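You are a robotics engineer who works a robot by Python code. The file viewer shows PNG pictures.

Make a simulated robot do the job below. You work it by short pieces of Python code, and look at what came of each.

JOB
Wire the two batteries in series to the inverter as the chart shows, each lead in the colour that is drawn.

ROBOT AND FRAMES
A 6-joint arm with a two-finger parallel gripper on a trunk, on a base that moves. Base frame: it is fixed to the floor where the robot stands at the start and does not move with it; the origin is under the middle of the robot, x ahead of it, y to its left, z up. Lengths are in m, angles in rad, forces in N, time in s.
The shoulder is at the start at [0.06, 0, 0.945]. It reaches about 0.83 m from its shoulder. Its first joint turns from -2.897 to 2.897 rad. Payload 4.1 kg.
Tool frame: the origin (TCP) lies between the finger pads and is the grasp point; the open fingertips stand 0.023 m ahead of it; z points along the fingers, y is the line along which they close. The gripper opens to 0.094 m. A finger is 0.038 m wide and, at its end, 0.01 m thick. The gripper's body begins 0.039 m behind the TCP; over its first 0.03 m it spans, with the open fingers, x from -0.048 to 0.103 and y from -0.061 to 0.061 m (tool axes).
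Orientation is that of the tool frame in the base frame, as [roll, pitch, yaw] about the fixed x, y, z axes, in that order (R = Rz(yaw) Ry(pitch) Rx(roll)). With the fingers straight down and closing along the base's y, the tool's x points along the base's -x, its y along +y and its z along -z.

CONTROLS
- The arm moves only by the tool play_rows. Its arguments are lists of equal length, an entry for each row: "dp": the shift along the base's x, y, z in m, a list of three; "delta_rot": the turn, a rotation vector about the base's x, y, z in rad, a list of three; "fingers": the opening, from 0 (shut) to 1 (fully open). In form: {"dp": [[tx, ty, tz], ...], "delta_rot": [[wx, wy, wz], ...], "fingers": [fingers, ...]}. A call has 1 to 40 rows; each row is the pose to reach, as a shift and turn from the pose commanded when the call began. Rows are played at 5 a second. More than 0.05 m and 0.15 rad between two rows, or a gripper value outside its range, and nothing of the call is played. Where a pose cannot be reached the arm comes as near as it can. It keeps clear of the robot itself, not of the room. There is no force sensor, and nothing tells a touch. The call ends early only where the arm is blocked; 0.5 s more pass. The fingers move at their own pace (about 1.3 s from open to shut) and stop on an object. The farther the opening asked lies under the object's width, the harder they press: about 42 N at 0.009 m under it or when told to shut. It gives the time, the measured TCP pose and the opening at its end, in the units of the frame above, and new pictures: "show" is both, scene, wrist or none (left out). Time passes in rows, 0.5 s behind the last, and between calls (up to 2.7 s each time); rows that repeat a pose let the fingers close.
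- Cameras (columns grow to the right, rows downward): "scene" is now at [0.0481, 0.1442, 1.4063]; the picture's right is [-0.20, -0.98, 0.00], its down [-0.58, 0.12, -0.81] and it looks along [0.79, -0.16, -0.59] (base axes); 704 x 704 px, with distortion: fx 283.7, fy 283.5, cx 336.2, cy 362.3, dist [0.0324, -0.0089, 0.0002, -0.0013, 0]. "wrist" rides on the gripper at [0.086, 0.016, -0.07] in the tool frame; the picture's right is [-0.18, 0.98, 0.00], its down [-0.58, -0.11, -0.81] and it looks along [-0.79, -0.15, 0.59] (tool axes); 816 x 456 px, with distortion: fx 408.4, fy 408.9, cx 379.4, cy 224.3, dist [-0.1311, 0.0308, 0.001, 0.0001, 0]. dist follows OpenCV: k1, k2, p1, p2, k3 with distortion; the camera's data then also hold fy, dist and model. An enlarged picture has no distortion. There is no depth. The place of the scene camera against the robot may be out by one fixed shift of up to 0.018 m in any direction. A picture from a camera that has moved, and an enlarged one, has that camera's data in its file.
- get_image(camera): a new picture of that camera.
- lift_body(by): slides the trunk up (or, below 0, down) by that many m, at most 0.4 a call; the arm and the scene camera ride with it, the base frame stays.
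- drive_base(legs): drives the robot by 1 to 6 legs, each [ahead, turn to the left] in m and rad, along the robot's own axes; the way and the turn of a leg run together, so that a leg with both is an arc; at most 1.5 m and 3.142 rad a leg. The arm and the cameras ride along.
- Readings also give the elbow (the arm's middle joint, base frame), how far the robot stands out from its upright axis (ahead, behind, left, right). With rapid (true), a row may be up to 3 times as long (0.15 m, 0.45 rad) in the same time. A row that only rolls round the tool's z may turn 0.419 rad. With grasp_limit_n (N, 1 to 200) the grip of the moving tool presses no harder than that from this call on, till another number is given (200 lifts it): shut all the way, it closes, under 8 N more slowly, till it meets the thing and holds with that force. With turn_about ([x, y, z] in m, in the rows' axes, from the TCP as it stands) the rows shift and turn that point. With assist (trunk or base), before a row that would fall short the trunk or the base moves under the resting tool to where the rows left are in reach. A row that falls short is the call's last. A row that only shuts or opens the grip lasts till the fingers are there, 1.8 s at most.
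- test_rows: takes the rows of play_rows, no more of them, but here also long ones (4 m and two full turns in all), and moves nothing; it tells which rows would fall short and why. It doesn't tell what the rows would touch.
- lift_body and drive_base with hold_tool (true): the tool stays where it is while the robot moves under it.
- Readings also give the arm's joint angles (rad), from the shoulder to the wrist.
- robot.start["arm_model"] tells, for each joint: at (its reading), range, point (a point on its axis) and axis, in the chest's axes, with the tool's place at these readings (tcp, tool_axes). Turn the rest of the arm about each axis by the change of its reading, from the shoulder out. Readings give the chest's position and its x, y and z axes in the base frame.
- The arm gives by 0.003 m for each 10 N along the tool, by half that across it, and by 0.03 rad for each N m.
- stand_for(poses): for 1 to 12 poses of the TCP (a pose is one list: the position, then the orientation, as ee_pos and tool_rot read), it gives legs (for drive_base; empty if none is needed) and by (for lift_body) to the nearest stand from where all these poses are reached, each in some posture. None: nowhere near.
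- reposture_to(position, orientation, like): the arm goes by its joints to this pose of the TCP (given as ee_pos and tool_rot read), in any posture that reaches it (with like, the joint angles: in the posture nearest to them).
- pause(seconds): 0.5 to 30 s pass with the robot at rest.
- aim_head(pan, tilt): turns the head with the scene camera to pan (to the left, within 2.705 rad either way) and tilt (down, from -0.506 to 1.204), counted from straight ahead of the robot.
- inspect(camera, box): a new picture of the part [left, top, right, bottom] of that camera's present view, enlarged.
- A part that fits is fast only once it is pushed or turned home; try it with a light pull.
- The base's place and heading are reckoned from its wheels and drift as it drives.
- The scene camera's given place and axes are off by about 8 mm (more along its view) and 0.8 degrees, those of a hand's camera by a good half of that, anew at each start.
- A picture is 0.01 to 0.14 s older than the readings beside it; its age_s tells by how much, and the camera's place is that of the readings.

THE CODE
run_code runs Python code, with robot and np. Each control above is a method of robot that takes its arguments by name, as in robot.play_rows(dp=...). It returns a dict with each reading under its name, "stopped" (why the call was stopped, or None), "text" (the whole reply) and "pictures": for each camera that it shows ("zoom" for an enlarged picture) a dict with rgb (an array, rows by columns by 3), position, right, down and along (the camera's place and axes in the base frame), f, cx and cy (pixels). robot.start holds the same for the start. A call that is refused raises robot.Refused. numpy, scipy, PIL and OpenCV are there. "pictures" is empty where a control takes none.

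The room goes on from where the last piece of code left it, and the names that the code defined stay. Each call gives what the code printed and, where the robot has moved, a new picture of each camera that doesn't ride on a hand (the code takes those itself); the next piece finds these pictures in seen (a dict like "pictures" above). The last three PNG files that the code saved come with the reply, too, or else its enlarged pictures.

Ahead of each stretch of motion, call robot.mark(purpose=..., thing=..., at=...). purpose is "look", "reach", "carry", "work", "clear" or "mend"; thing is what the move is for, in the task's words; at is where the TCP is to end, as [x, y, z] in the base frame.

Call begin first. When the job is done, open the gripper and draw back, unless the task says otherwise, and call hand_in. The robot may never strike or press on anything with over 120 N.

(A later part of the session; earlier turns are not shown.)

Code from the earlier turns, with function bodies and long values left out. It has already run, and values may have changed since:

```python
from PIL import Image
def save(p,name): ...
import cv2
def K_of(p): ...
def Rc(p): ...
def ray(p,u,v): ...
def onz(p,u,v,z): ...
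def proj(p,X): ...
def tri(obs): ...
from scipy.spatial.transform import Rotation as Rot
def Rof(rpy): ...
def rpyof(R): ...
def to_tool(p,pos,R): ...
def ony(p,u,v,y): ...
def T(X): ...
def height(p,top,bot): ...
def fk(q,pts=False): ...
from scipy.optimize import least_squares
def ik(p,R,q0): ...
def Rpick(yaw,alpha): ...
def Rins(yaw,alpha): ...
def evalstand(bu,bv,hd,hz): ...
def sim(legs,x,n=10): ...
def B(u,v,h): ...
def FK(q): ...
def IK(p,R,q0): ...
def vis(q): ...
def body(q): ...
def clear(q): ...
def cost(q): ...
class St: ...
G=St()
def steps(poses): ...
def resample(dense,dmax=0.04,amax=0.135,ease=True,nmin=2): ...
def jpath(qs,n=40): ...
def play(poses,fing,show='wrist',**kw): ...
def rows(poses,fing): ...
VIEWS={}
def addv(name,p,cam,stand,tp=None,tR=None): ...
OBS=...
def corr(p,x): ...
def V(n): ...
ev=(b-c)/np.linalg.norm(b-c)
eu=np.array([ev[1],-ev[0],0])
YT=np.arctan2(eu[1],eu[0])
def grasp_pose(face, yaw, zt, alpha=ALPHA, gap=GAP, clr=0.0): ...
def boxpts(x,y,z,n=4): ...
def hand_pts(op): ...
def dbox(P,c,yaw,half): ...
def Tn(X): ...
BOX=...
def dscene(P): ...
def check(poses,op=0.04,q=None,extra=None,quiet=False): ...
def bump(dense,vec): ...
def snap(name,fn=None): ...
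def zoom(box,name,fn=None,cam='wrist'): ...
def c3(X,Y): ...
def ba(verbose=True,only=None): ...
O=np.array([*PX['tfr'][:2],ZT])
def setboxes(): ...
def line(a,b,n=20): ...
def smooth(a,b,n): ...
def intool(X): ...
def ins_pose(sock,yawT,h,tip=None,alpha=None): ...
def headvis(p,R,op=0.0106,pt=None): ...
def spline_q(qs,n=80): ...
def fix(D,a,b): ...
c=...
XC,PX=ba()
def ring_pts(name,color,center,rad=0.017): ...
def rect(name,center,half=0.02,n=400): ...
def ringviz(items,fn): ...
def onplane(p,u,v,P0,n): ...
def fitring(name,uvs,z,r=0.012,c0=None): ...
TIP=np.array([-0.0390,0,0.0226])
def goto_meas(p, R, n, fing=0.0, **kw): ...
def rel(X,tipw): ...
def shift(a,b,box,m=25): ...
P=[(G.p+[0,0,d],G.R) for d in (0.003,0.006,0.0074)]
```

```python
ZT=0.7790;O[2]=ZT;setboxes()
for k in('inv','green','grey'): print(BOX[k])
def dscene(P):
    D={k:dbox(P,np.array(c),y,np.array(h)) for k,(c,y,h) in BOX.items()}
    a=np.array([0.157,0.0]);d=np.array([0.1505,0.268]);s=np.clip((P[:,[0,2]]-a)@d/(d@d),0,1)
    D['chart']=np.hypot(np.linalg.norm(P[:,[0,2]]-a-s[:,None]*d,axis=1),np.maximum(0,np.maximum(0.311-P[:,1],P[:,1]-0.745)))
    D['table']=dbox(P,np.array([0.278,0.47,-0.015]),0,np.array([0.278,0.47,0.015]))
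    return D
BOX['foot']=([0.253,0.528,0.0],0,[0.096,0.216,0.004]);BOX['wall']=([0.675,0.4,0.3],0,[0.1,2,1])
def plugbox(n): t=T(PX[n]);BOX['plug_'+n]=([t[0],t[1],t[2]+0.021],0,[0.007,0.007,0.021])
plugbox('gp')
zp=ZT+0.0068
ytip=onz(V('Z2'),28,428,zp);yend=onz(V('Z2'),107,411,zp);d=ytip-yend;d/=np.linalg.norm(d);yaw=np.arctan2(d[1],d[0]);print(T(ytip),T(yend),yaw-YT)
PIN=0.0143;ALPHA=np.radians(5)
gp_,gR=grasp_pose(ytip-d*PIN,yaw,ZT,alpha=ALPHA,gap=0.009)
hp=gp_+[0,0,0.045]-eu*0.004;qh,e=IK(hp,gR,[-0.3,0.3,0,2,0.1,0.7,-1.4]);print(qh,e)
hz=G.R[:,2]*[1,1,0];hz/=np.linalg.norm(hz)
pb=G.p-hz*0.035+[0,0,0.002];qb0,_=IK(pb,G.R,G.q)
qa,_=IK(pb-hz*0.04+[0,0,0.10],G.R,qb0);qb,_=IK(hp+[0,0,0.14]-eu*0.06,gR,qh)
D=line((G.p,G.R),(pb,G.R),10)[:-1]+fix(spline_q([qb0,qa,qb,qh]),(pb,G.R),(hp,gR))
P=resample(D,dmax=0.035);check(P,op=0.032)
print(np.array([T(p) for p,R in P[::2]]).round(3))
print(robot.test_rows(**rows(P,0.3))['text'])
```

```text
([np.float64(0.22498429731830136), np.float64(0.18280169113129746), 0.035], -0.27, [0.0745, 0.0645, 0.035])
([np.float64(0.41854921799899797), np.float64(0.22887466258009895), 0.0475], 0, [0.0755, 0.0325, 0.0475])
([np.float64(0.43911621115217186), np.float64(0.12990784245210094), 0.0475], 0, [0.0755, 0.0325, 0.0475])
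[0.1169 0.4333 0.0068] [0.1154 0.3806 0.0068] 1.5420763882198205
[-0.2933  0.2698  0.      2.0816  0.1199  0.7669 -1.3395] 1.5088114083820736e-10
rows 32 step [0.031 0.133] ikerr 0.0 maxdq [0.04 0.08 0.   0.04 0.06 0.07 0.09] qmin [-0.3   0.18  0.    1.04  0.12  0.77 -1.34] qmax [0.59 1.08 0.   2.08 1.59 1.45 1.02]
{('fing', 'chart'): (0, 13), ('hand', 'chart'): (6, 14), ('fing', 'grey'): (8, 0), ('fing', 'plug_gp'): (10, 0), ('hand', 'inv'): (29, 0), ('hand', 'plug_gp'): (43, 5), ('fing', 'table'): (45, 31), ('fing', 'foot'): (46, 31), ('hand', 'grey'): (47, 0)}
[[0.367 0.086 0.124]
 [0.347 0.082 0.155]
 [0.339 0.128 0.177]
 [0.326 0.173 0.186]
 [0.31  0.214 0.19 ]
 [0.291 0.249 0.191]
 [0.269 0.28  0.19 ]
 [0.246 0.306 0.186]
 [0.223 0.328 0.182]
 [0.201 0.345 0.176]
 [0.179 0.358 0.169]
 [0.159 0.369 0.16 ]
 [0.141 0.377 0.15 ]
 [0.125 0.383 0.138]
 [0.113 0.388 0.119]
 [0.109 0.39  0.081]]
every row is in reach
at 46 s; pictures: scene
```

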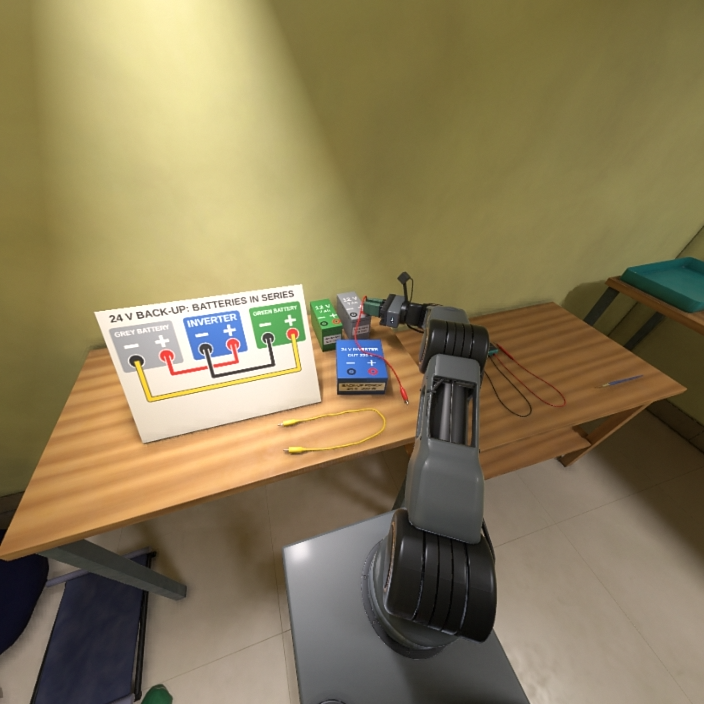

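```python
from scipy.interpolate import BPoly
def Bt(t): return B(*t)
def bez(a,b,ctrl,qa=None,qb=None,n=100,t0=0.0,t1=1.0):
    pts=np.array([a[0]]+[np.array(c) for c in ctrl]+[b[0]]);bp=BPoly(pts[:,None,:],[0,1])
    ts=np.linspace(0,1,n);Pp=bp(ts);s=np.r_[0,np.cumsum(np.linalg.norm(np.diff(Pp,axis=0),axis=1))];s/=s[-1]
    m=np.clip((s-t0)/(t1-t0),0,1)
    if qa is None:
        w=Rot.from_matrix(b[1]@a[1].T).as_rotvec();Rs=[Rot.from_rotvec(w*x).as_matrix()@a[1] for x in m]
    else:
        w0=Rot.from_matrix(a[1]@FK(qa)[1].T).as_rotvec();w1=Rot.from_matrix(b[1]@FK(qb)[1].T).as_rotvec()
        Rs=[Rot.from_rotvec(w0*(1-x)+w1*x).as_matrix()@FK(qa+(qb-qa)*x)[1] for x in m]
    return list(zip(Pp,Rs))
D=bez((G.p,G.R),(hp,gR),[G.p-hz*0.11,Bt((0.2,0.08,0.28)),Bt((0.02,0.36,0.22)),hp+[0,0,0.05]-eu*0.02],G.q,qh,t0=0.07,t1=0.95)
P=resample(D,dmax=0.035);check(P,op=0.032)
print(np.array([T(p) for p,R in P[::2]]).round(3))
print(robot.test_rows(**rows(P,0.3))['text'])
```

```text
rows 33 step [0.025 0.131] ikerr 0.0 maxdq [0.06 0.06 0.   0.07 0.09 0.05 0.1 ] qmin [-0.3   0.05  0.    1.05  0.12  0.77 -1.34] qmax [0.63 1.07 0.   2.11 1.59 1.5  1.02]
{('fing', 'grey'): (8, 0), ('fing', 'plug_gp'): (9, 0), ('hand', 'inv'): (28, 0), ('hand', 'chart'): (39, 32), ('fing', 'chart'): (39, 32), ('fing', 'table'): (45, 32), ('fing', 'foot'): (46, 32), ('hand', 'grey'): (47, 0)}
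[[0.367 0.087 0.124]
 [0.328 0.068 0.14 ]
 [0.293 0.072 0.159]
 [0.262 0.088 0.175]
 [0.234 0.11  0.186]
 [0.209 0.134 0.195]
 [0.186 0.16  0.2  ]
 [0.165 0.187 0.201]
 [0.146 0.215 0.2  ]
 [0.129 0.243 0.196]
 [0.115 0.271 0.189]
 [0.103 0.299 0.179]
 [0.095 0.325 0.165]
 [0.09  0.35  0.147]
 [0.092 0.37  0.125]
 [0.099 0.384 0.099]
 [0.112 0.389 0.07 ]]
every row is in reach
at 46 s; pictures: scene
```

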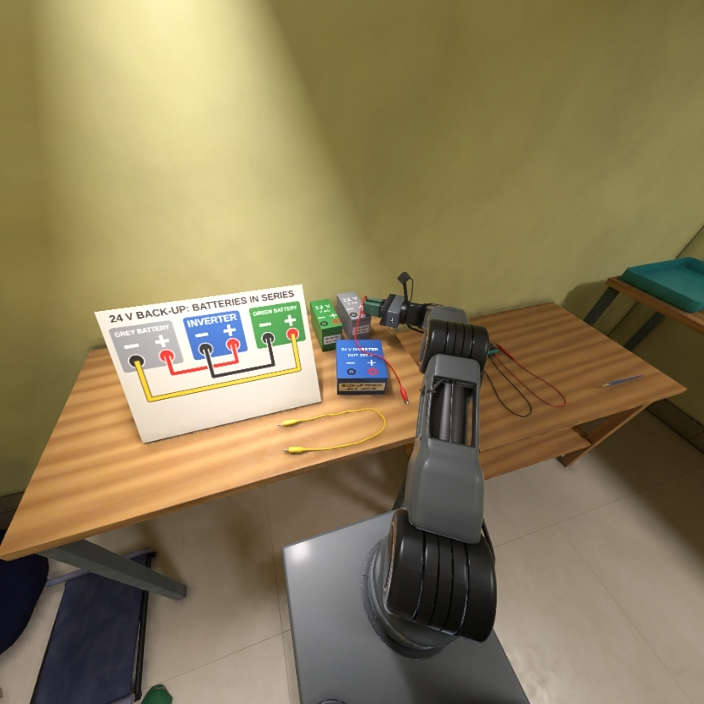

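```python
robot.mark(purpose='clear',thing='red plug in grey battery +',at=P[3][0].tolist())
pn=(G.p-[0,0,0.001],G.R)
r=play([pn,pn]+P[:4],[0.27]*2+[0.3]*4,show='none');snap('W13','a.png');zoom([230,40,560,230],'W13a')
robot.mark(purpose='reach',thing='yellow lead, far plug',at=gp_.tolist())
r=play(P[4:],0.33,show='none');snap('W14');zoom([270,20,560,200],'W14a','b.png')
zoom([300,275,420,410],'S14','c.png','scene')
```

```text
t 47.6 stopped None T [0.3086 0.0676 0.1487] err mm [-1.6 -0.3 -0.6] rot [-0.    -0.001  0.   ] open 0.0277 q [0.63 0.91 0.   1.22 1.39 1.48 0.83] chest [0.3829, 0.1603, 0.945]
t 53.7 stopped None T [0.1109 0.3877 0.0683] err mm [-1.  -1.2 -1.3] rot [0.003 0.004 0.001] open 0.0306 q [-0.29  0.27  0.    2.09  0.12  0.77 -1.35] chest [0.3829, 0.1604, 0.945]
at 54 s; pictures: scene, a.png, b.png, c.png
```

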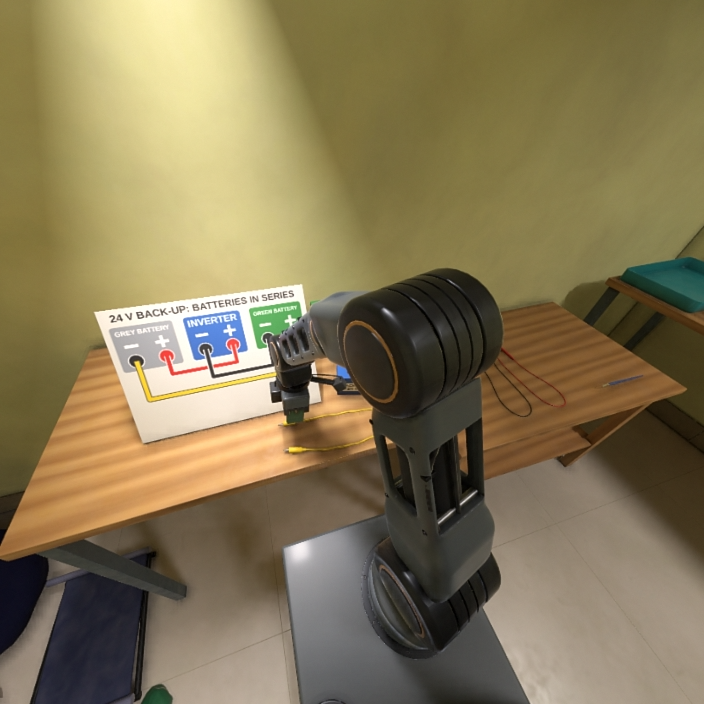

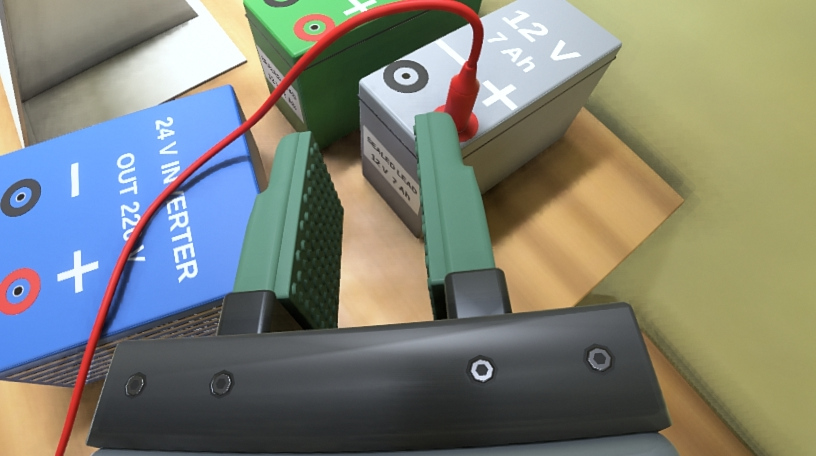

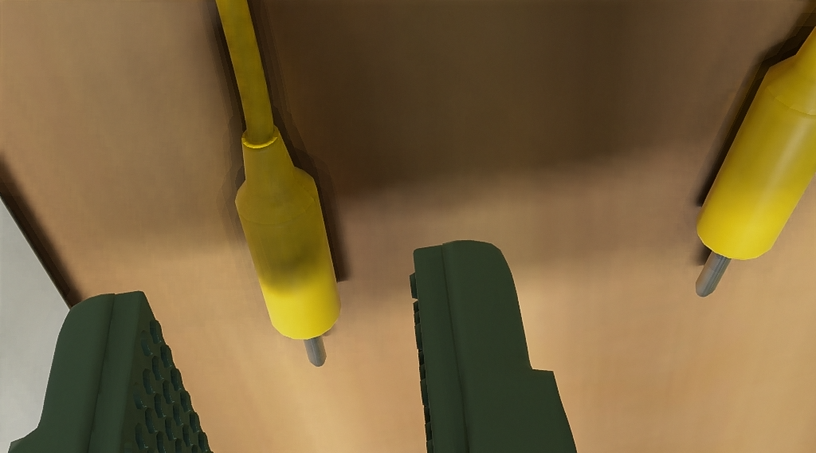

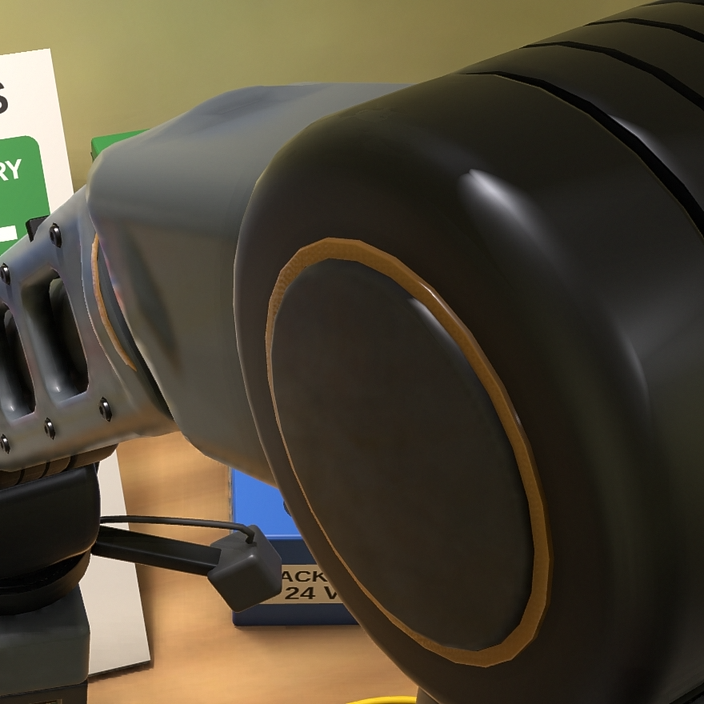

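```python
def Vc(name,w=0.6):
    # wrist view re-anchored between the reading and the commanded pose (only for the present pose)
    p=V(name);pe=G.mp*(1-w)+G.p*w;Re=Rot.from_rotvec(w*Rot.from_matrix(G.R@G.mR.T).as_rotvec()).as_matrix()
    q=dict(p);q['position']=pe+Re@(p['position']-G.mp)
    for k in('right','down','along'): q[k]=Re@p[k]
    return q
zp=0.7855
vv=Vc('W14a',0.8);tip=onz(vv,317.5,362.5,zp);end=onz(vv,260,138,zp);d=tip-end;L=np.linalg.norm(d);d/=L;yaw=np.arctan2(d[1],d[0]);print(T(tip),T(end),L,yaw-YT)
gp_,gR=grasp_pose(tip-d*PIN,yaw,0.7787,alpha=ALPHA,gap=0.008)
P=smooth((G.p,G.R),(gp_,gR),6);check(P,op=0.028)
r=play(P,0.29,show='none');snap('W15','a.png');zoom([270,60,520,280],'W15a','b.png')
```

```text
[0.1186 0.4342 0.0065] [0.1164 0.3825 0.0065] 0.051764384441366766 1.5284503315159186
rows 6 step [0.011 0.003] ikerr 0.0 maxdq [0.01 0.03 0.   0.   0.   0.03 0.01] qmin [-0.29  0.28  0.    2.08  0.12  0.65 -1.35] qmax [-0.29  0.38  0.    2.09  0.14  0.76 -1.34]
{('fing', 'table'): (0, 5), ('hand', 'chart'): (13, 5), ('fing', 'foot'): (15, 5), ('fing', 'chart'): (16, 5)}
t 55.0 stopped None T [0.1172 0.3895 0.025 ] err mm [ 0.1 -1.5  0.7] rot [-0.     0.004  0.004] open 0.0276 q [-0.29  0.38  0.    2.09  0.14  0.65 -1.36] chest [0.3823, 0.1603, 0.9452]
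at 55 s; pictures: scene, a.png, b.png
```

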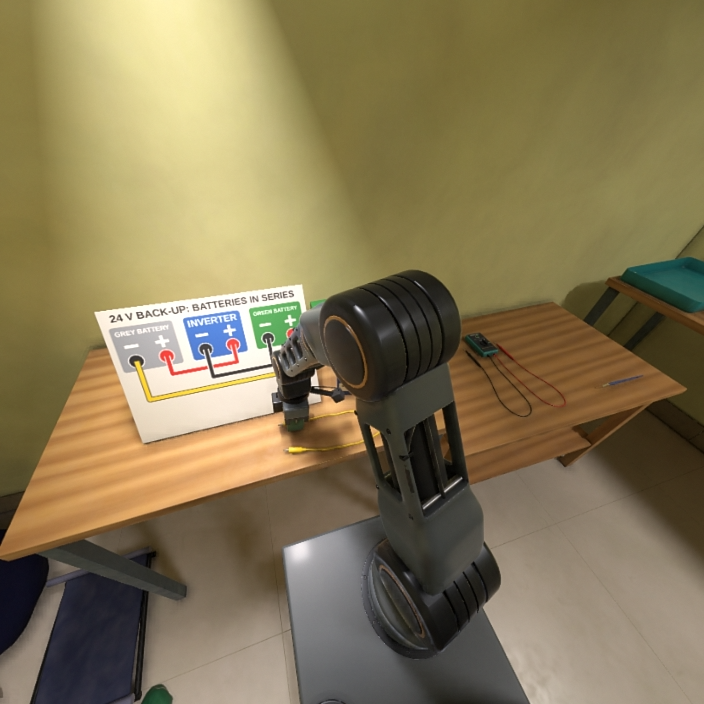

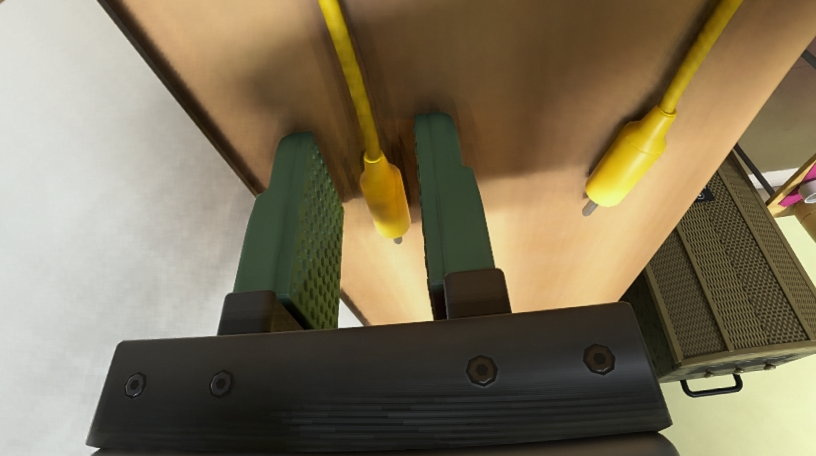

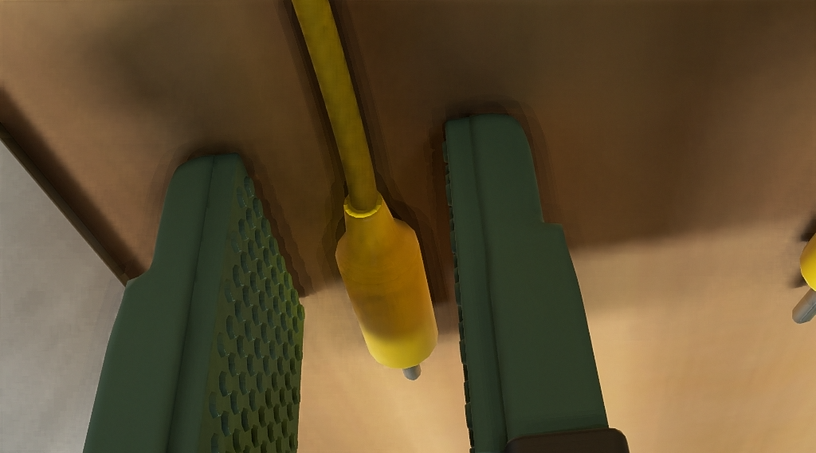

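```python
zz=G.mp[2]-0.0243+0.0068
print(intool(onz(V('W15a'),412.5,375.5,zz)),intool(onz(V('W15a'),363.5,207,zz)))
r=play([(G.p,G.R)],[0.0],show='none');zoom([300,90,460,260],'W16a','a.png')
```

```text
[-0.0394  0.0022  0.021 ] [0.011  0.0023 0.0166]
t 56.0 stopped None T [0.1167 0.3914 0.0258] err mm [-0.   0.4  1.5] rot [-0.004  0.     0.003] open 0.0113 q [-0.29  0.38  0.    2.09  0.13  0.65 -1.35] chest [0.3825, 0.1603, 0.945]
at 56 s; pictures: scene, a.png
```

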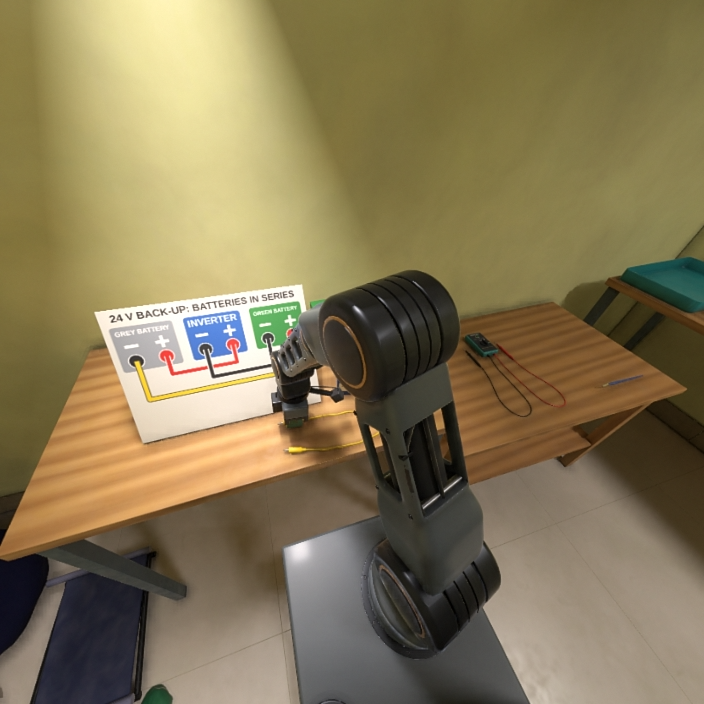

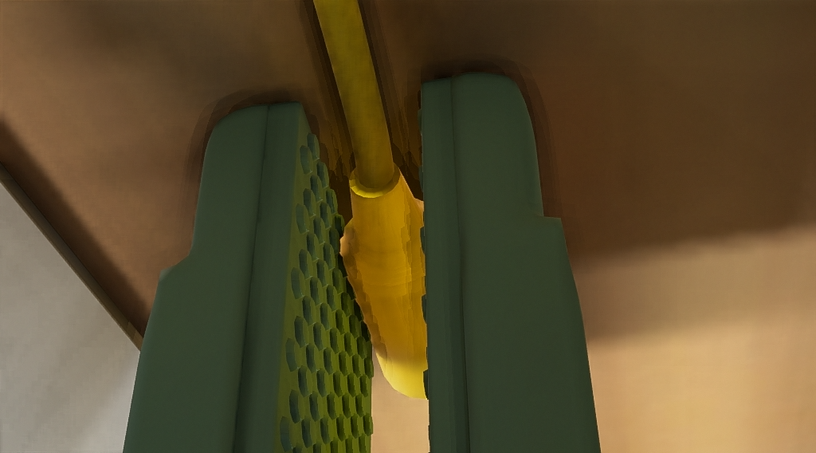

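```python
def curve_tri(va,pa,vb,pb):
    pb=np.array(pb,float);s=np.r_[0,np.cumsum(np.linalg.norm(np.diff(pb,axis=0),axis=1))];t=np.linspace(0,s[-1],200)
    pb=np.stack([np.interp(t,s,pb[:,k]) for k in(0,1)],1);out=[]
    for a in pa:
        c_=[tri([(V(va),*a),(V(vb),*b)]) for b in pb];i=int(np.argmin([sum(x[1]) for x in c_]));out.append(np.r_[T(c_[i][0]),sum(c_[i][1])])
    return np.array(out)
pa=[(475,30),(440,4),(390,8),(330,40),(280,90),(245,127),(190,170),(145,220),(115,290),(90,350),(60,450)]
pb=[(178,10),(160,80),(146,160),(160,225),(200,270),(260,287),(320,308),(370,355),(415,430),(440,490)]
print(curve_tri('W13',pa[2:],'S12c',pb).round(3))
OBS['gm'].append(('W13',406,76));OBS['np'].append(('W13',314.5,27.5));OBS['im'].append(('W13',21,197));OBS['ip'].append(('W13',18.5,290.5))
XC,PX=ba(only=['nm','np','gm','gp','im','ip'])
TIP=np.array([-0.0394,0,0.0210])
hp,hR=ins_pose(PX['np'],15,0.016);qh,e=IK(hp,hR,[0.3,0.8,0,1.6,2.4,0.9,0.4]);print(qh,e)
D=bez((G.p,G.R),(hp,hR),[G.p+[0,0,0.13]-eu*0.03,Bt((0.03,0.25,0.2)),Bt((0.25,0.2,0.22)),hp+[0,0,0.05]-eu*0.02],G.q,qh,t0=0.04,t1=0.85)
P=resample(D,dmax=0.03);check(P,op=0.011,extra=[TIP])
for i,(p,R) in enumerate(P):
    if i%2==0: print(i,T(p+R@TIP).round(3),(R[:,2]@np.stack([eu,ev,[0,0,1]],1)).round(2),(R[:,0]@np.stack([eu,ev,[0,0,1]],1)).round(2),min(headvis(p,R)))
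print(robot.test_rows(**rows(P,0.))['text'])
```

```text
[[0.363 0.143 0.136 0.024]
 [0.342 0.147 0.139 0.004]
 [0.322 0.16  0.113 0.   ]
 [0.303 0.172 0.09  0.   ]
 [0.268 0.176 0.076 0.   ]
 [0.236 0.164 0.074 0.   ]
 [0.21  0.137 0.076 0.001]
 [0.187 0.12  0.07  0.   ]
 [0.136 0.1   0.034 0.   ]]
cost 115.9 x [-0.0005 -0.0065 -0.0019 -0.0003  0.0095  0.002  -0.0001  0.0111 -0.0099
  0.0152 -0.0092 -0.0184  0.0022  0.0062  0.0007] sd [0.0002 0.0006 0.0007 0.0016 0.0013 0.0016 0.0027 0.0026 0.0019 0.0031
 0.0033 0.0025 0.0015 0.0015 0.0029]
{'tip': array([0.0187, 0.001 , 0.0224]), 'step': array([0.0189, 0.0134, 0.0007]), 'co': array([ 0.0201,  0.0149, -0.0278]), 'ci': array([ 0.0197,  0.0042, -0.0276]), 'far': array([-0.0173,  0.0006,  0.0217]), 'b1': array([ 0.026 ,  0.0396, -0.0492]), 'b2': array([ 0.026 ,  0.0218, -0.0491])}
nm [0.3675 0.2481 0.0955] sd [0.7 0.9 0.9] [('Zb', [-0.6, -0.9]), ('Z1', [-0.8, -0.0]), ('W2b', [-0.3, 1.4]), ('W6b', [1.2, 0.2])]
np [0.3678 0.2101 0.0953] sd [0.7 0.8 0.9] [('Zb', [-1.0, 0.1]), ('Z1', [0.0, 0.6]), ('W2b', [0.4, 2.5]), ('W6b', [1.4, 0.9]), ('W13', [0.3, -2.3])]
gp [0.3891 0.1112 0.0953] sd [0.9 0.6 1. ] [('Zb', [-0.7, -1.0]), ('Z1', [-0.7, -0.3]), ('W2b', [1.0, 0.8]), ('S6b', [-3.2, -0.9])]
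gm [0.3866 0.1488 0.0952] sd [1.  0.7 1. ] [('Zb', [0.2, -0.1]), ('Z1', [0.9, 0.7]), ('S6b', [1.1, 3.3]), ('W13', [0.2, -0.7])]
im [0.1802 0.2234 0.0707] sd [0.7 0.9 0.9] [('Zb', [0.6, 1.0]), ('Z1', [0.9, 1.1]), ('W13', [0.2, -0.5])]
ip [0.1654 0.1694 0.0707] sd [0.7 0.6 0.8] [('Zb', [0.0, 0.6]), ('Z1', [0.9, 1.0]), ('W1', [-0.1, -0.0]), ('W13', [0.2, -0.4])]
[0.2304 0.598  0.     1.8501 2.4851 0.8933 0.4027] 1.184534952819674e-10
rows 37 step [0.029 0.131] ikerr 0.0 maxdq [0.04 0.09 0.   0.1  0.13 0.04 0.07] qmin [-0.3   0.05  0.    1.85  0.13  0.67 -1.34] qmax [0.39 0.6  0.   2.19 2.49 1.08 0.43]
{('fing', 'table'): (10, 0), ('fing', 'green'): (16, 36), ('hand', 'chart'): (20, 0), ('fing', 'foot'): (28, 0), ('fing', 'chart'): (29, 0), ('hand', 'green'): (36, 36), ('hand', 'inv'): (38, 36), ('arm', 'inv'): (43, 36), ('fing', 'grey'): (45, 36), ('hand', 'grey'): (46, 36)}
0 [0.116 0.432 0.017] [ 0.    0.09 -1.  ] [-0.04 -1.   -0.09] 7.5
2 [0.117 0.428 0.043] [-0.01  0.15 -0.99] [-0.23 -0.96 -0.14] 2.2
4 [0.12  0.419 0.067] [-0.02  0.24 -0.97] [-0.46 -0.87 -0.2 ] -4.5
6 [0.123 0.405 0.089] [-0.01  0.32 -0.95] [-0.66 -0.71 -0.24] -2.5
8 [0.128 0.386 0.108] [ 0.01  0.41 -0.91] [-0.82 -0.52 -0.24] -1.0
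10 [0.133 0.363 0.125] [ 0.05  0.49 -0.87] [-0.93 -0.29 -0.22] 0.1
12 [0.141 0.339 0.139] [ 0.1   0.56 -0.82] [-0.99 -0.05 -0.16] -0.4
14 [0.151 0.313 0.15 ] [ 0.17  0.62 -0.76] [-0.98  0.18 -0.08] -2.0
16 [0.162 0.289 0.158] [ 0.25  0.67 -0.7 ] [-0.92  0.39  0.04] -5.0
18 [0.175 0.268 0.162] [ 0.34  0.7  -0.63] [-0.81  0.56  0.17] -7.0
20 [0.189 0.25  0.165] [ 0.44  0.7  -0.56] [-0.67  0.67  0.32] -3.3
22 [0.205 0.235 0.165] [ 0.54  0.69 -0.48] [-0.51  0.72  0.47] 4.5
24 [0.221 0.224 0.164] [ 0.64  0.66 -0.4 ] [-0.34  0.71  0.62] -4.4
26 [0.239 0.217 0.162] [ 0.73  0.6  -0.33] [-0.18  0.63  0.76] -6.9
28 [0.259 0.213 0.159] [ 0.82  0.52 -0.25] [-0.05  0.49  0.87] -5.8
30 [0.281 0.212 0.156] [ 0.89  0.42 -0.18] [0.04 0.31 0.95] -8.7
32 [0.304 0.213 0.152] [ 0.95  0.3  -0.11] [0.08 0.1  0.99] -13.1
34 [0.348 0.21  0.135] [ 0.96  0.26 -0.09] [0.08 0.02 1.  ] -14.1
36 [0.368 0.21  0.111] [ 0.96  0.26 -0.09] [0.08 0.02 1.  ] -14.7
every row is in reach
at 56 s; pictures: scene
```

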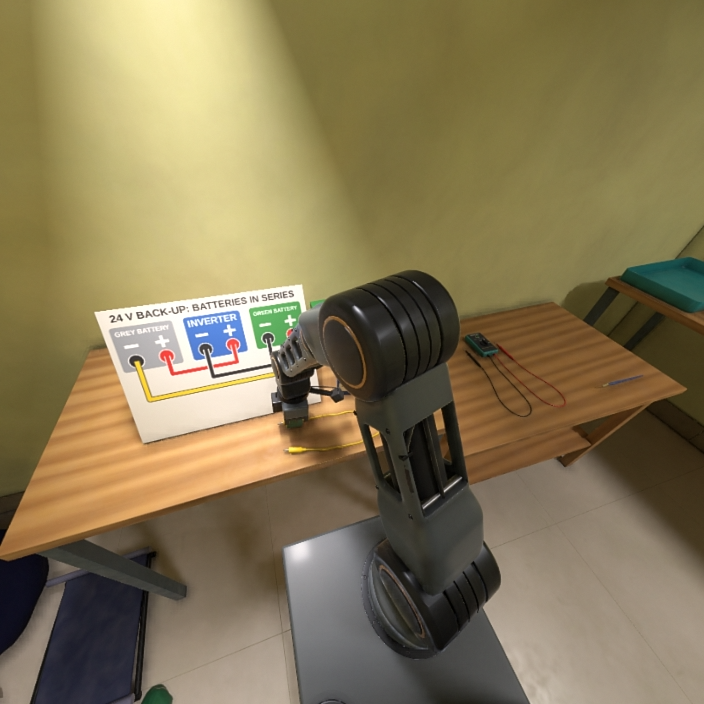

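```python
robot.mark(purpose='carry',thing='yellow lead plug to green battery +',at=ins_pose(PX['np'],15,-0.014)[0].tolist())
r=play(P[:32],0.0,show='none');snap('W17','a.png');zoom([270,260,440,470],'S17','b.png','scene');PREST=P[32:]
```

```text
t 62.8 stopped None T [0.2787 0.2125 0.1947] err mm [ 3.  -0.7 -0.8] rot [-0.001  0.    -0.005] open 0.0113 q [0.3  0.34 0.   2.08 2.23 0.91 0.39] chest [0.3827, 0.1604, 0.945]
at 63 s; pictures: scene, a.png, b.png
```

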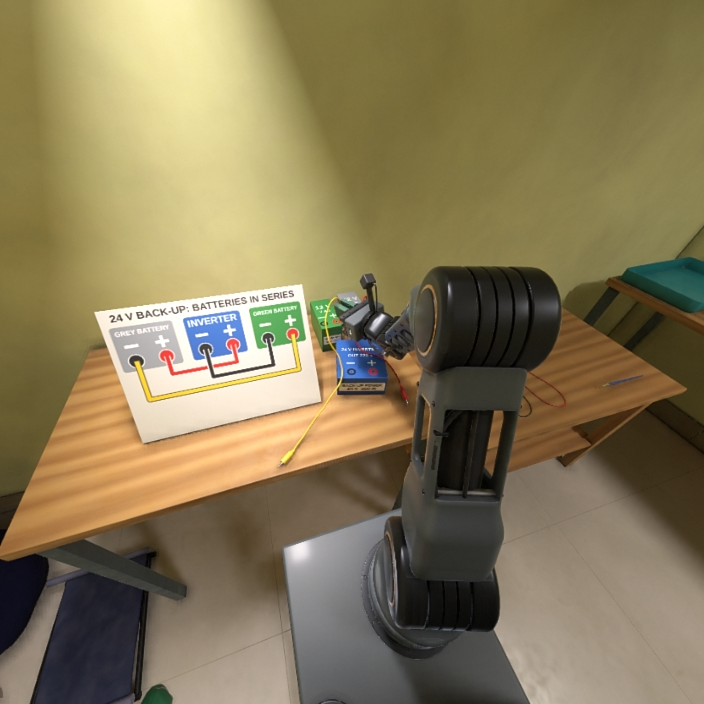

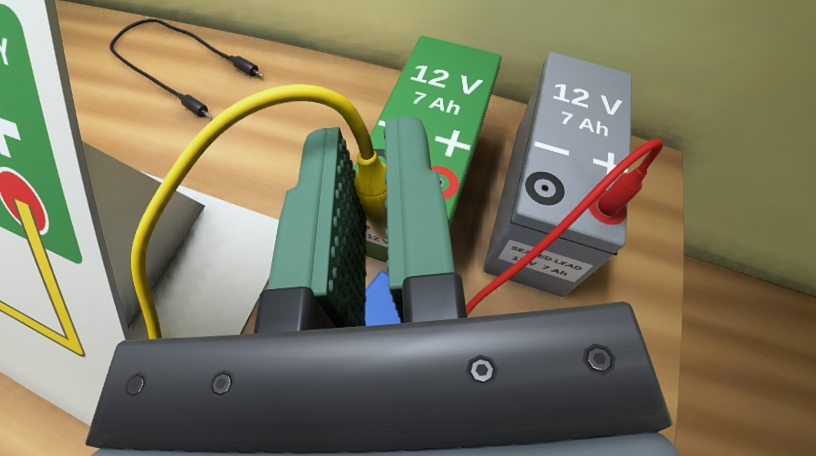

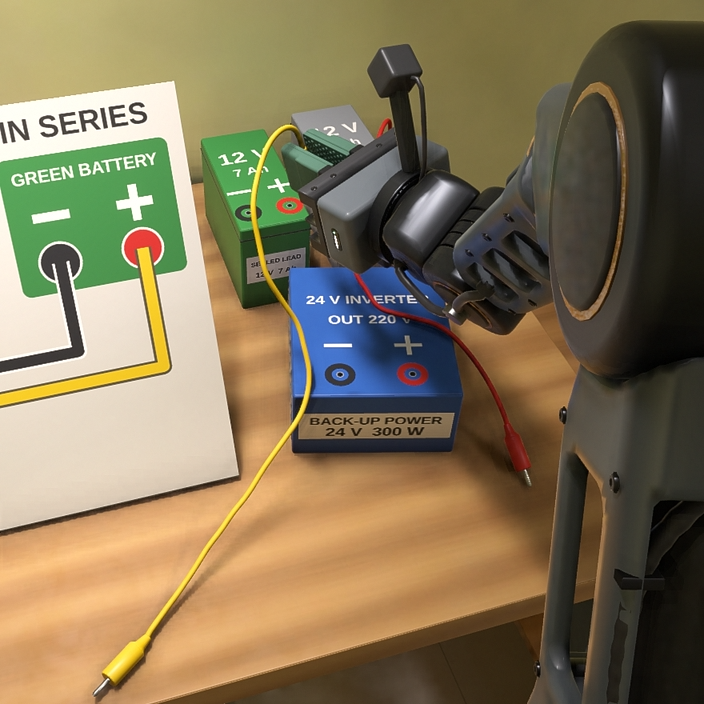

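```python
zoom([90,10,300,130],'W17b')
r=play(PREST,0.0,show='none');snap('W18','a.png');zoom([250,130,530,320],'W18a','b.png');zoom([300,275,420,410],'S18','c.png','scene')
```

```text
t 64.2 stopped None T [0.3498 0.205  0.1522] err mm [-1.2 -0.4 -0.2] rot [ 0.002 -0.003  0.001] open 0.0113 q [0.24 0.6  0.   1.85 2.48 0.9  0.41] chest [0.3829, 0.1603, 0.945]
at 64 s; pictures: scene, a.png, b.png, c.png
```

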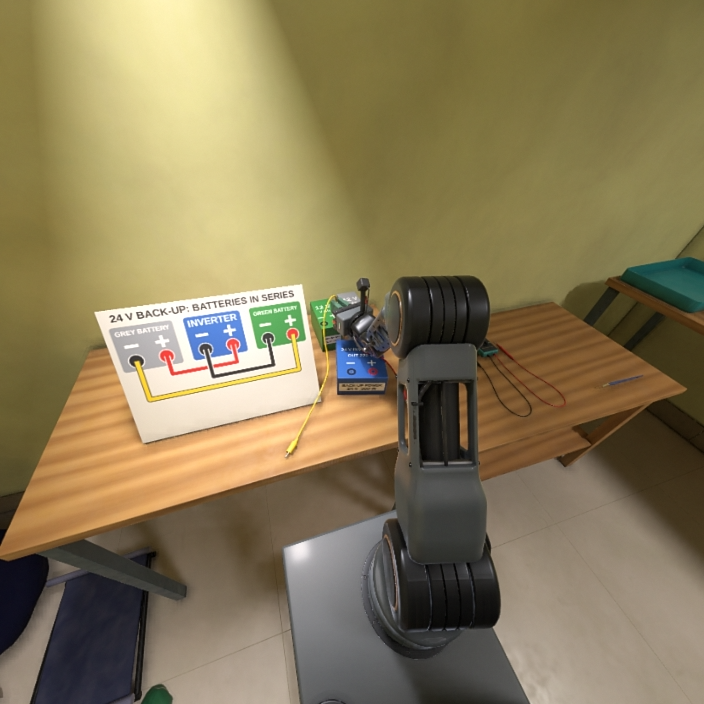

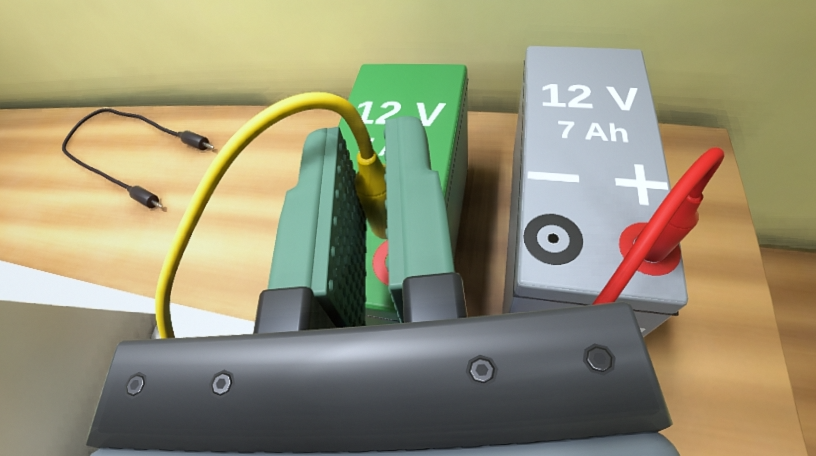

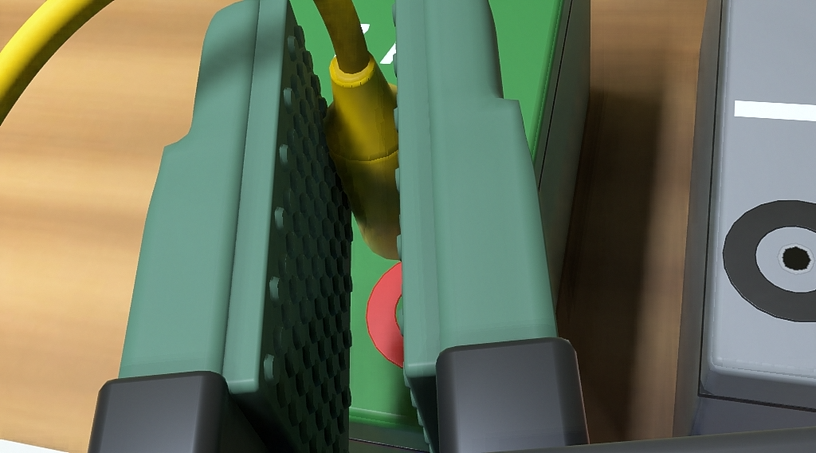

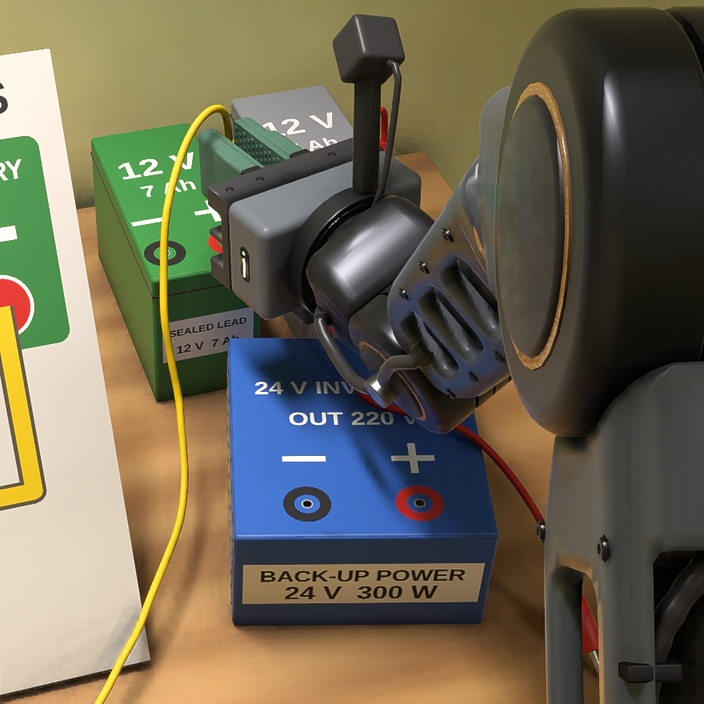

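```python
def edge_pts(name,color,box):
    im=np.asarray(VIEWS[name]['rgb']).astype(float);l,t,r_,b_=box;out=[]
    for y in range(t,b_,3):
        row=im[y,l:r_]
        s=(row[:,0]-row[:,1]) if color=='red' else -row.mean(1)
        g=np.convolve(s,[1,1,-1,-1],'valid');i=int(np.argmax(g))
        if g[i]>(60 if color=='red' else 40) and 0<i<len(g)-1:
            a,b,c_=g[i-1:i+2];out.append((l+i+1.5+0.5*(a-c_)/(a-2*b+c_),y))
    return out
def align(name,pts,sock,r=0.012,w=0.6):
    vv=Vc(name,w);pe=G.mp*(1-w)+G.p*w;Re=Rot.from_rotvec(w*Rot.from_matrix(G.R@G.mR.T).as_rotvec()).as_matrix()@G.mR
    X=np.array([onz(vv,u,v,sock[2]) for u,v in pts])[:,:2]
    s=least_squares(lambda c:np.linalg.norm(X-c,axis=1)-r,sock[:2],loss='soft_l1',f_scale=0.0002);S=np.r_[s.x,sock[2]]
    tipw=pe+Re@TIP;print('n',len(pts),'res',np.round(np.abs(s.fun).max()*1000,2),'S',T(S),'rel',rel(S,tipw));return S-tipw
pts=edge_pts('W18a','red',(355,268,398,364));dl=align('W18a',pts,PX['np'])
print('check red at W6a',edge_pts('W6a','red',(356,268,396,360))[::6],pts[::6])
print('gm seen',T(onz(Vc('W18a'),796,258,PX['gm'][2])),T(PX['gm']))
print('end',intool(onplane(V('W18a'),351,65,G.mp,G.mR[:,1])),proj(V('W18a'),[G.mp+G.mR@np.array([0.011,0,0.0166])]))
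```

```text
n 32 res 0.07 S [0.3686 0.21   0.0953] rel [  1.15   0.28 -15.96]
check red at W6a [(np.float64(386.5833333333333), 268), (np.float64(372.22033898305085), 286), (np.float64(365.8030303030303), 304), (np.float64(365.44444444444446), 322), (np.float64(371.20754716981133), 340), (np.float64(387.6190476190476), 358)] [(np.float64(389.8780487804878), 268), (np.float64(373.5977011494253), 286), (np.float64(366.64285714285717), 304), (np.float64(365.9519230769231), 322), (np.float64(371.4343434343434), 340), (np.float64(385.1666666666667), 358)]
gm seen [0.3882 0.1492 0.0952] [0.3866 0.1488 0.0952]
end [0.0141 0.     0.0161] [[356.2941  80.2405]]
at 64 s; pictures: none, as the robot has not moved
```

```python
def enter(dl,depth=0.005):
    p1=G.p+[dl[0],dl[1],0];h=-dl[2]
    zs=[h*0.25,h*0.6,h-0.002,h+0.001,h+depth*0.65,h+depth]
    G.surf=G.p[2]-h
    return play([(p1-[0,0,z],G.R) for z in zs],0.0,show='none')
robot.mark(purpose='work',thing='yellow plug into green battery +',at=(G.p+dl-[0,0,0.014]).tolist())
enter(dl);zoom([250,130,530,320],'W19a','a.png')
Image.fromarray(np.concatenate([VIEWS['W8a']['rgb'][150:380,250:560],VIEWS['W19a']['rgb'][150:380,250:560]],1)).resize((1240,460)).save('b.png')
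```

```text
t 65.8 stopped None T [0.3522 0.2052 0.1366] err mm [ 0.1 -0.5  5.2] rot [ 0.001 -0.014  0.001] open 0.0113 q [0.23 0.64 0.   1.84 2.5  0.94 0.37] chest [0.3801, 0.1595, 0.9451]
at 66 s; pictures: scene, a.png, b.png
```

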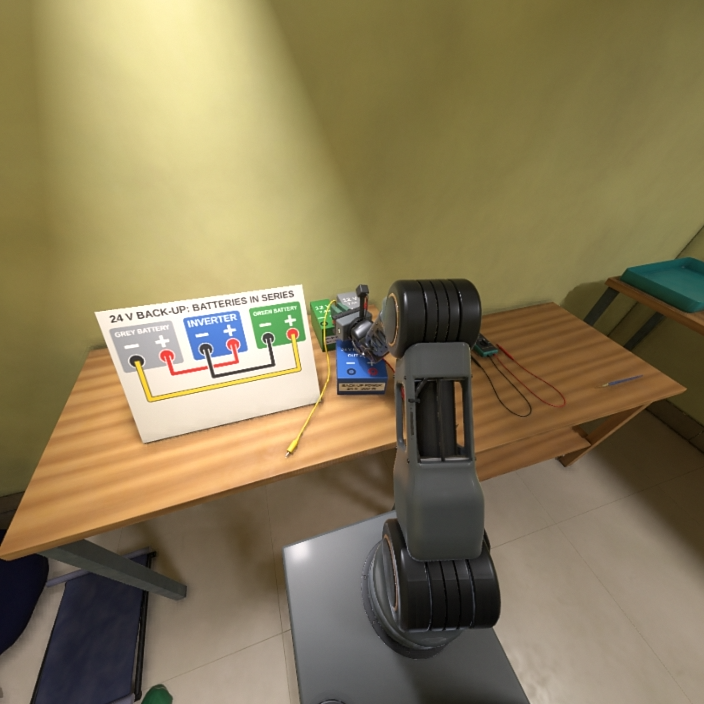

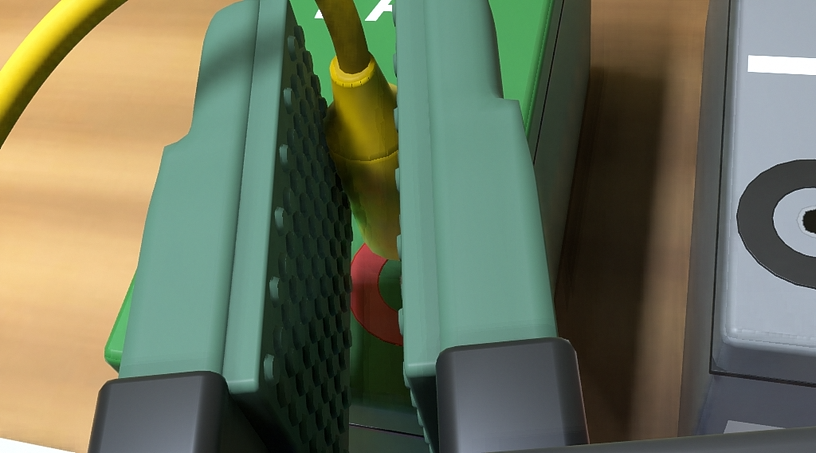

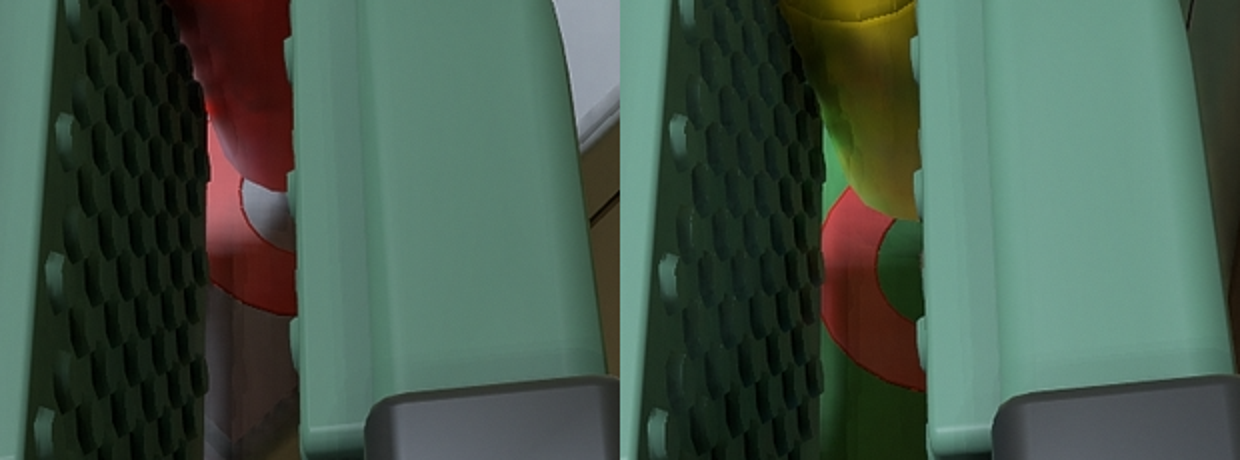

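```python
im=VIEWS['W19a']['rgb'];Image.fromarray(im[220:370,330:430]).resize((600,900),Image.LANCZOS).point(lambda v:255*(v/255)**0.6).save('a.png')
pts=[(360,243),(351,275),(352,305),(362,326),(380,339),(400,345)]
pin=[(386,261),(379,275),(378,290),(384,303),(398,312)]
tipw=G.mp+G.mR@TIP;print(T(tipw))
for P_,r_ in((pts,0.012),(pin,0.0065)):
    S,e=fitring('W19a',P_,tipw[2],r=r_,c0=tipw);print(rel(S,tipw),e,proj(V('W19a'),[S,tipw]))
# red reference, 5 mm deep
p8=VIEWS['W8a'];t8=p8['tp']+p8['tR']@np.array([-0.0387,0,0.0227]);S,e=fitring('W8a',[(372,238),(371,255),(380,269),(396,276)],t8[2]+0.005,r=0.0065,c0=t8);print(p8['tR'].T@(S-t8),e)
```

```text
[0.3697 0.2098 0.0958]
[-0.81 -0.97  0.  ] 0.0006499900942139973 [[418.0054 278.7742]
 [423.6292 273.895 ]]
[-1.   -1.28  0.  ] 8.916945584171599e-05 [[416.1938 280.008 ]
 [423.6292 273.895 ]]
[ 0.0051 -0.0015  0.0013] 0.00010444358612308764
at 66 s; pictures: a.png
```

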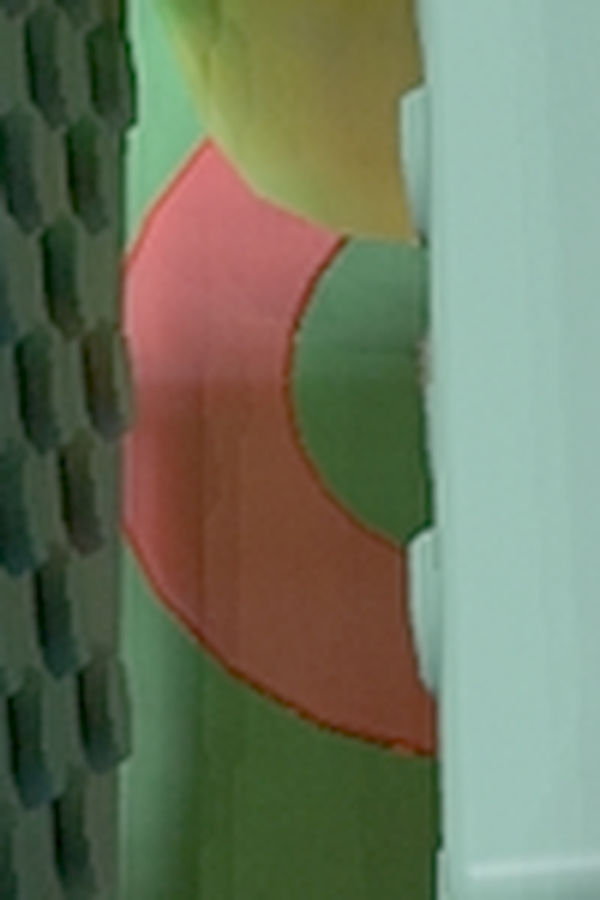

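```python
zoom([340,215,420,285],'W19c')
def gam(a,g=0.55): return (255*(np.asarray(a)/255.)**g).astype('uint8')
def toolview(name): p=V(name);return to_tool(p,p['tp'],p['tR'])
def overlay(name,cen,alpha,scale=1,crop=None,face=None):
    # cen: ring centre in the tool frame
    tv=toolview(name);im=gam(VIEWS[name]['rgb']).copy()
    if crop: im=im[crop[1]:crop[3],crop[0]:crop[2]]
    im=cv2.resize(im,None,fx=scale,fy=scale,interpolation=cv2.INTER_CUBIC);o=np.array(crop[:2]) if crop else 0
    e1=np.array([0,1.,0]);e2=np.array([np.sin(alpha),0,np.cos(alpha)]);t=np.linspace(0,2*np.pi,90)
    for c_,r_,col in [(cen,0.012,(0,255,255)),(cen,0.0065,(0,255,255))]+([(face,0.0068,(255,255,255))] if face is not None else []):
        uv=(proj(tv,c_+r_*(np.cos(t)[:,None]*e1+np.sin(t)[:,None]*e2))-o+0.5)*scale-0.5
        for u,v in uv: cv2.circle(im,(int(round(u)),int(round(v))),1,col,-1)
    return im
a4=np.radians(4);d4=np.array([-np.cos(a4),0,np.sin(a4)]);rt=np.array([-0.0387,0,0.0227])
cr=(330,200,430,360)
ims=[overlay('W7a',rt+d4*0.003+[0,0,0.0011],a4,4,cr,rt-d4*PIN),overlay('W8a',rt-d4*0.005,a4,4,cr,rt-d4*PIN),overlay('W11a',rt-d4*PIN,a4,4,cr,rt-d4*PIN),overlay('W19a',TIP,a4,4,cr,TIP-d4*PIN)]
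Image.fromarray(np.concatenate(ims,1)).save('a.png');save({'rgb':gam(VIEWS['W19c']['rgb'])},'b.png')
```

```text
at 66 s; pictures: a.png, b.png
```

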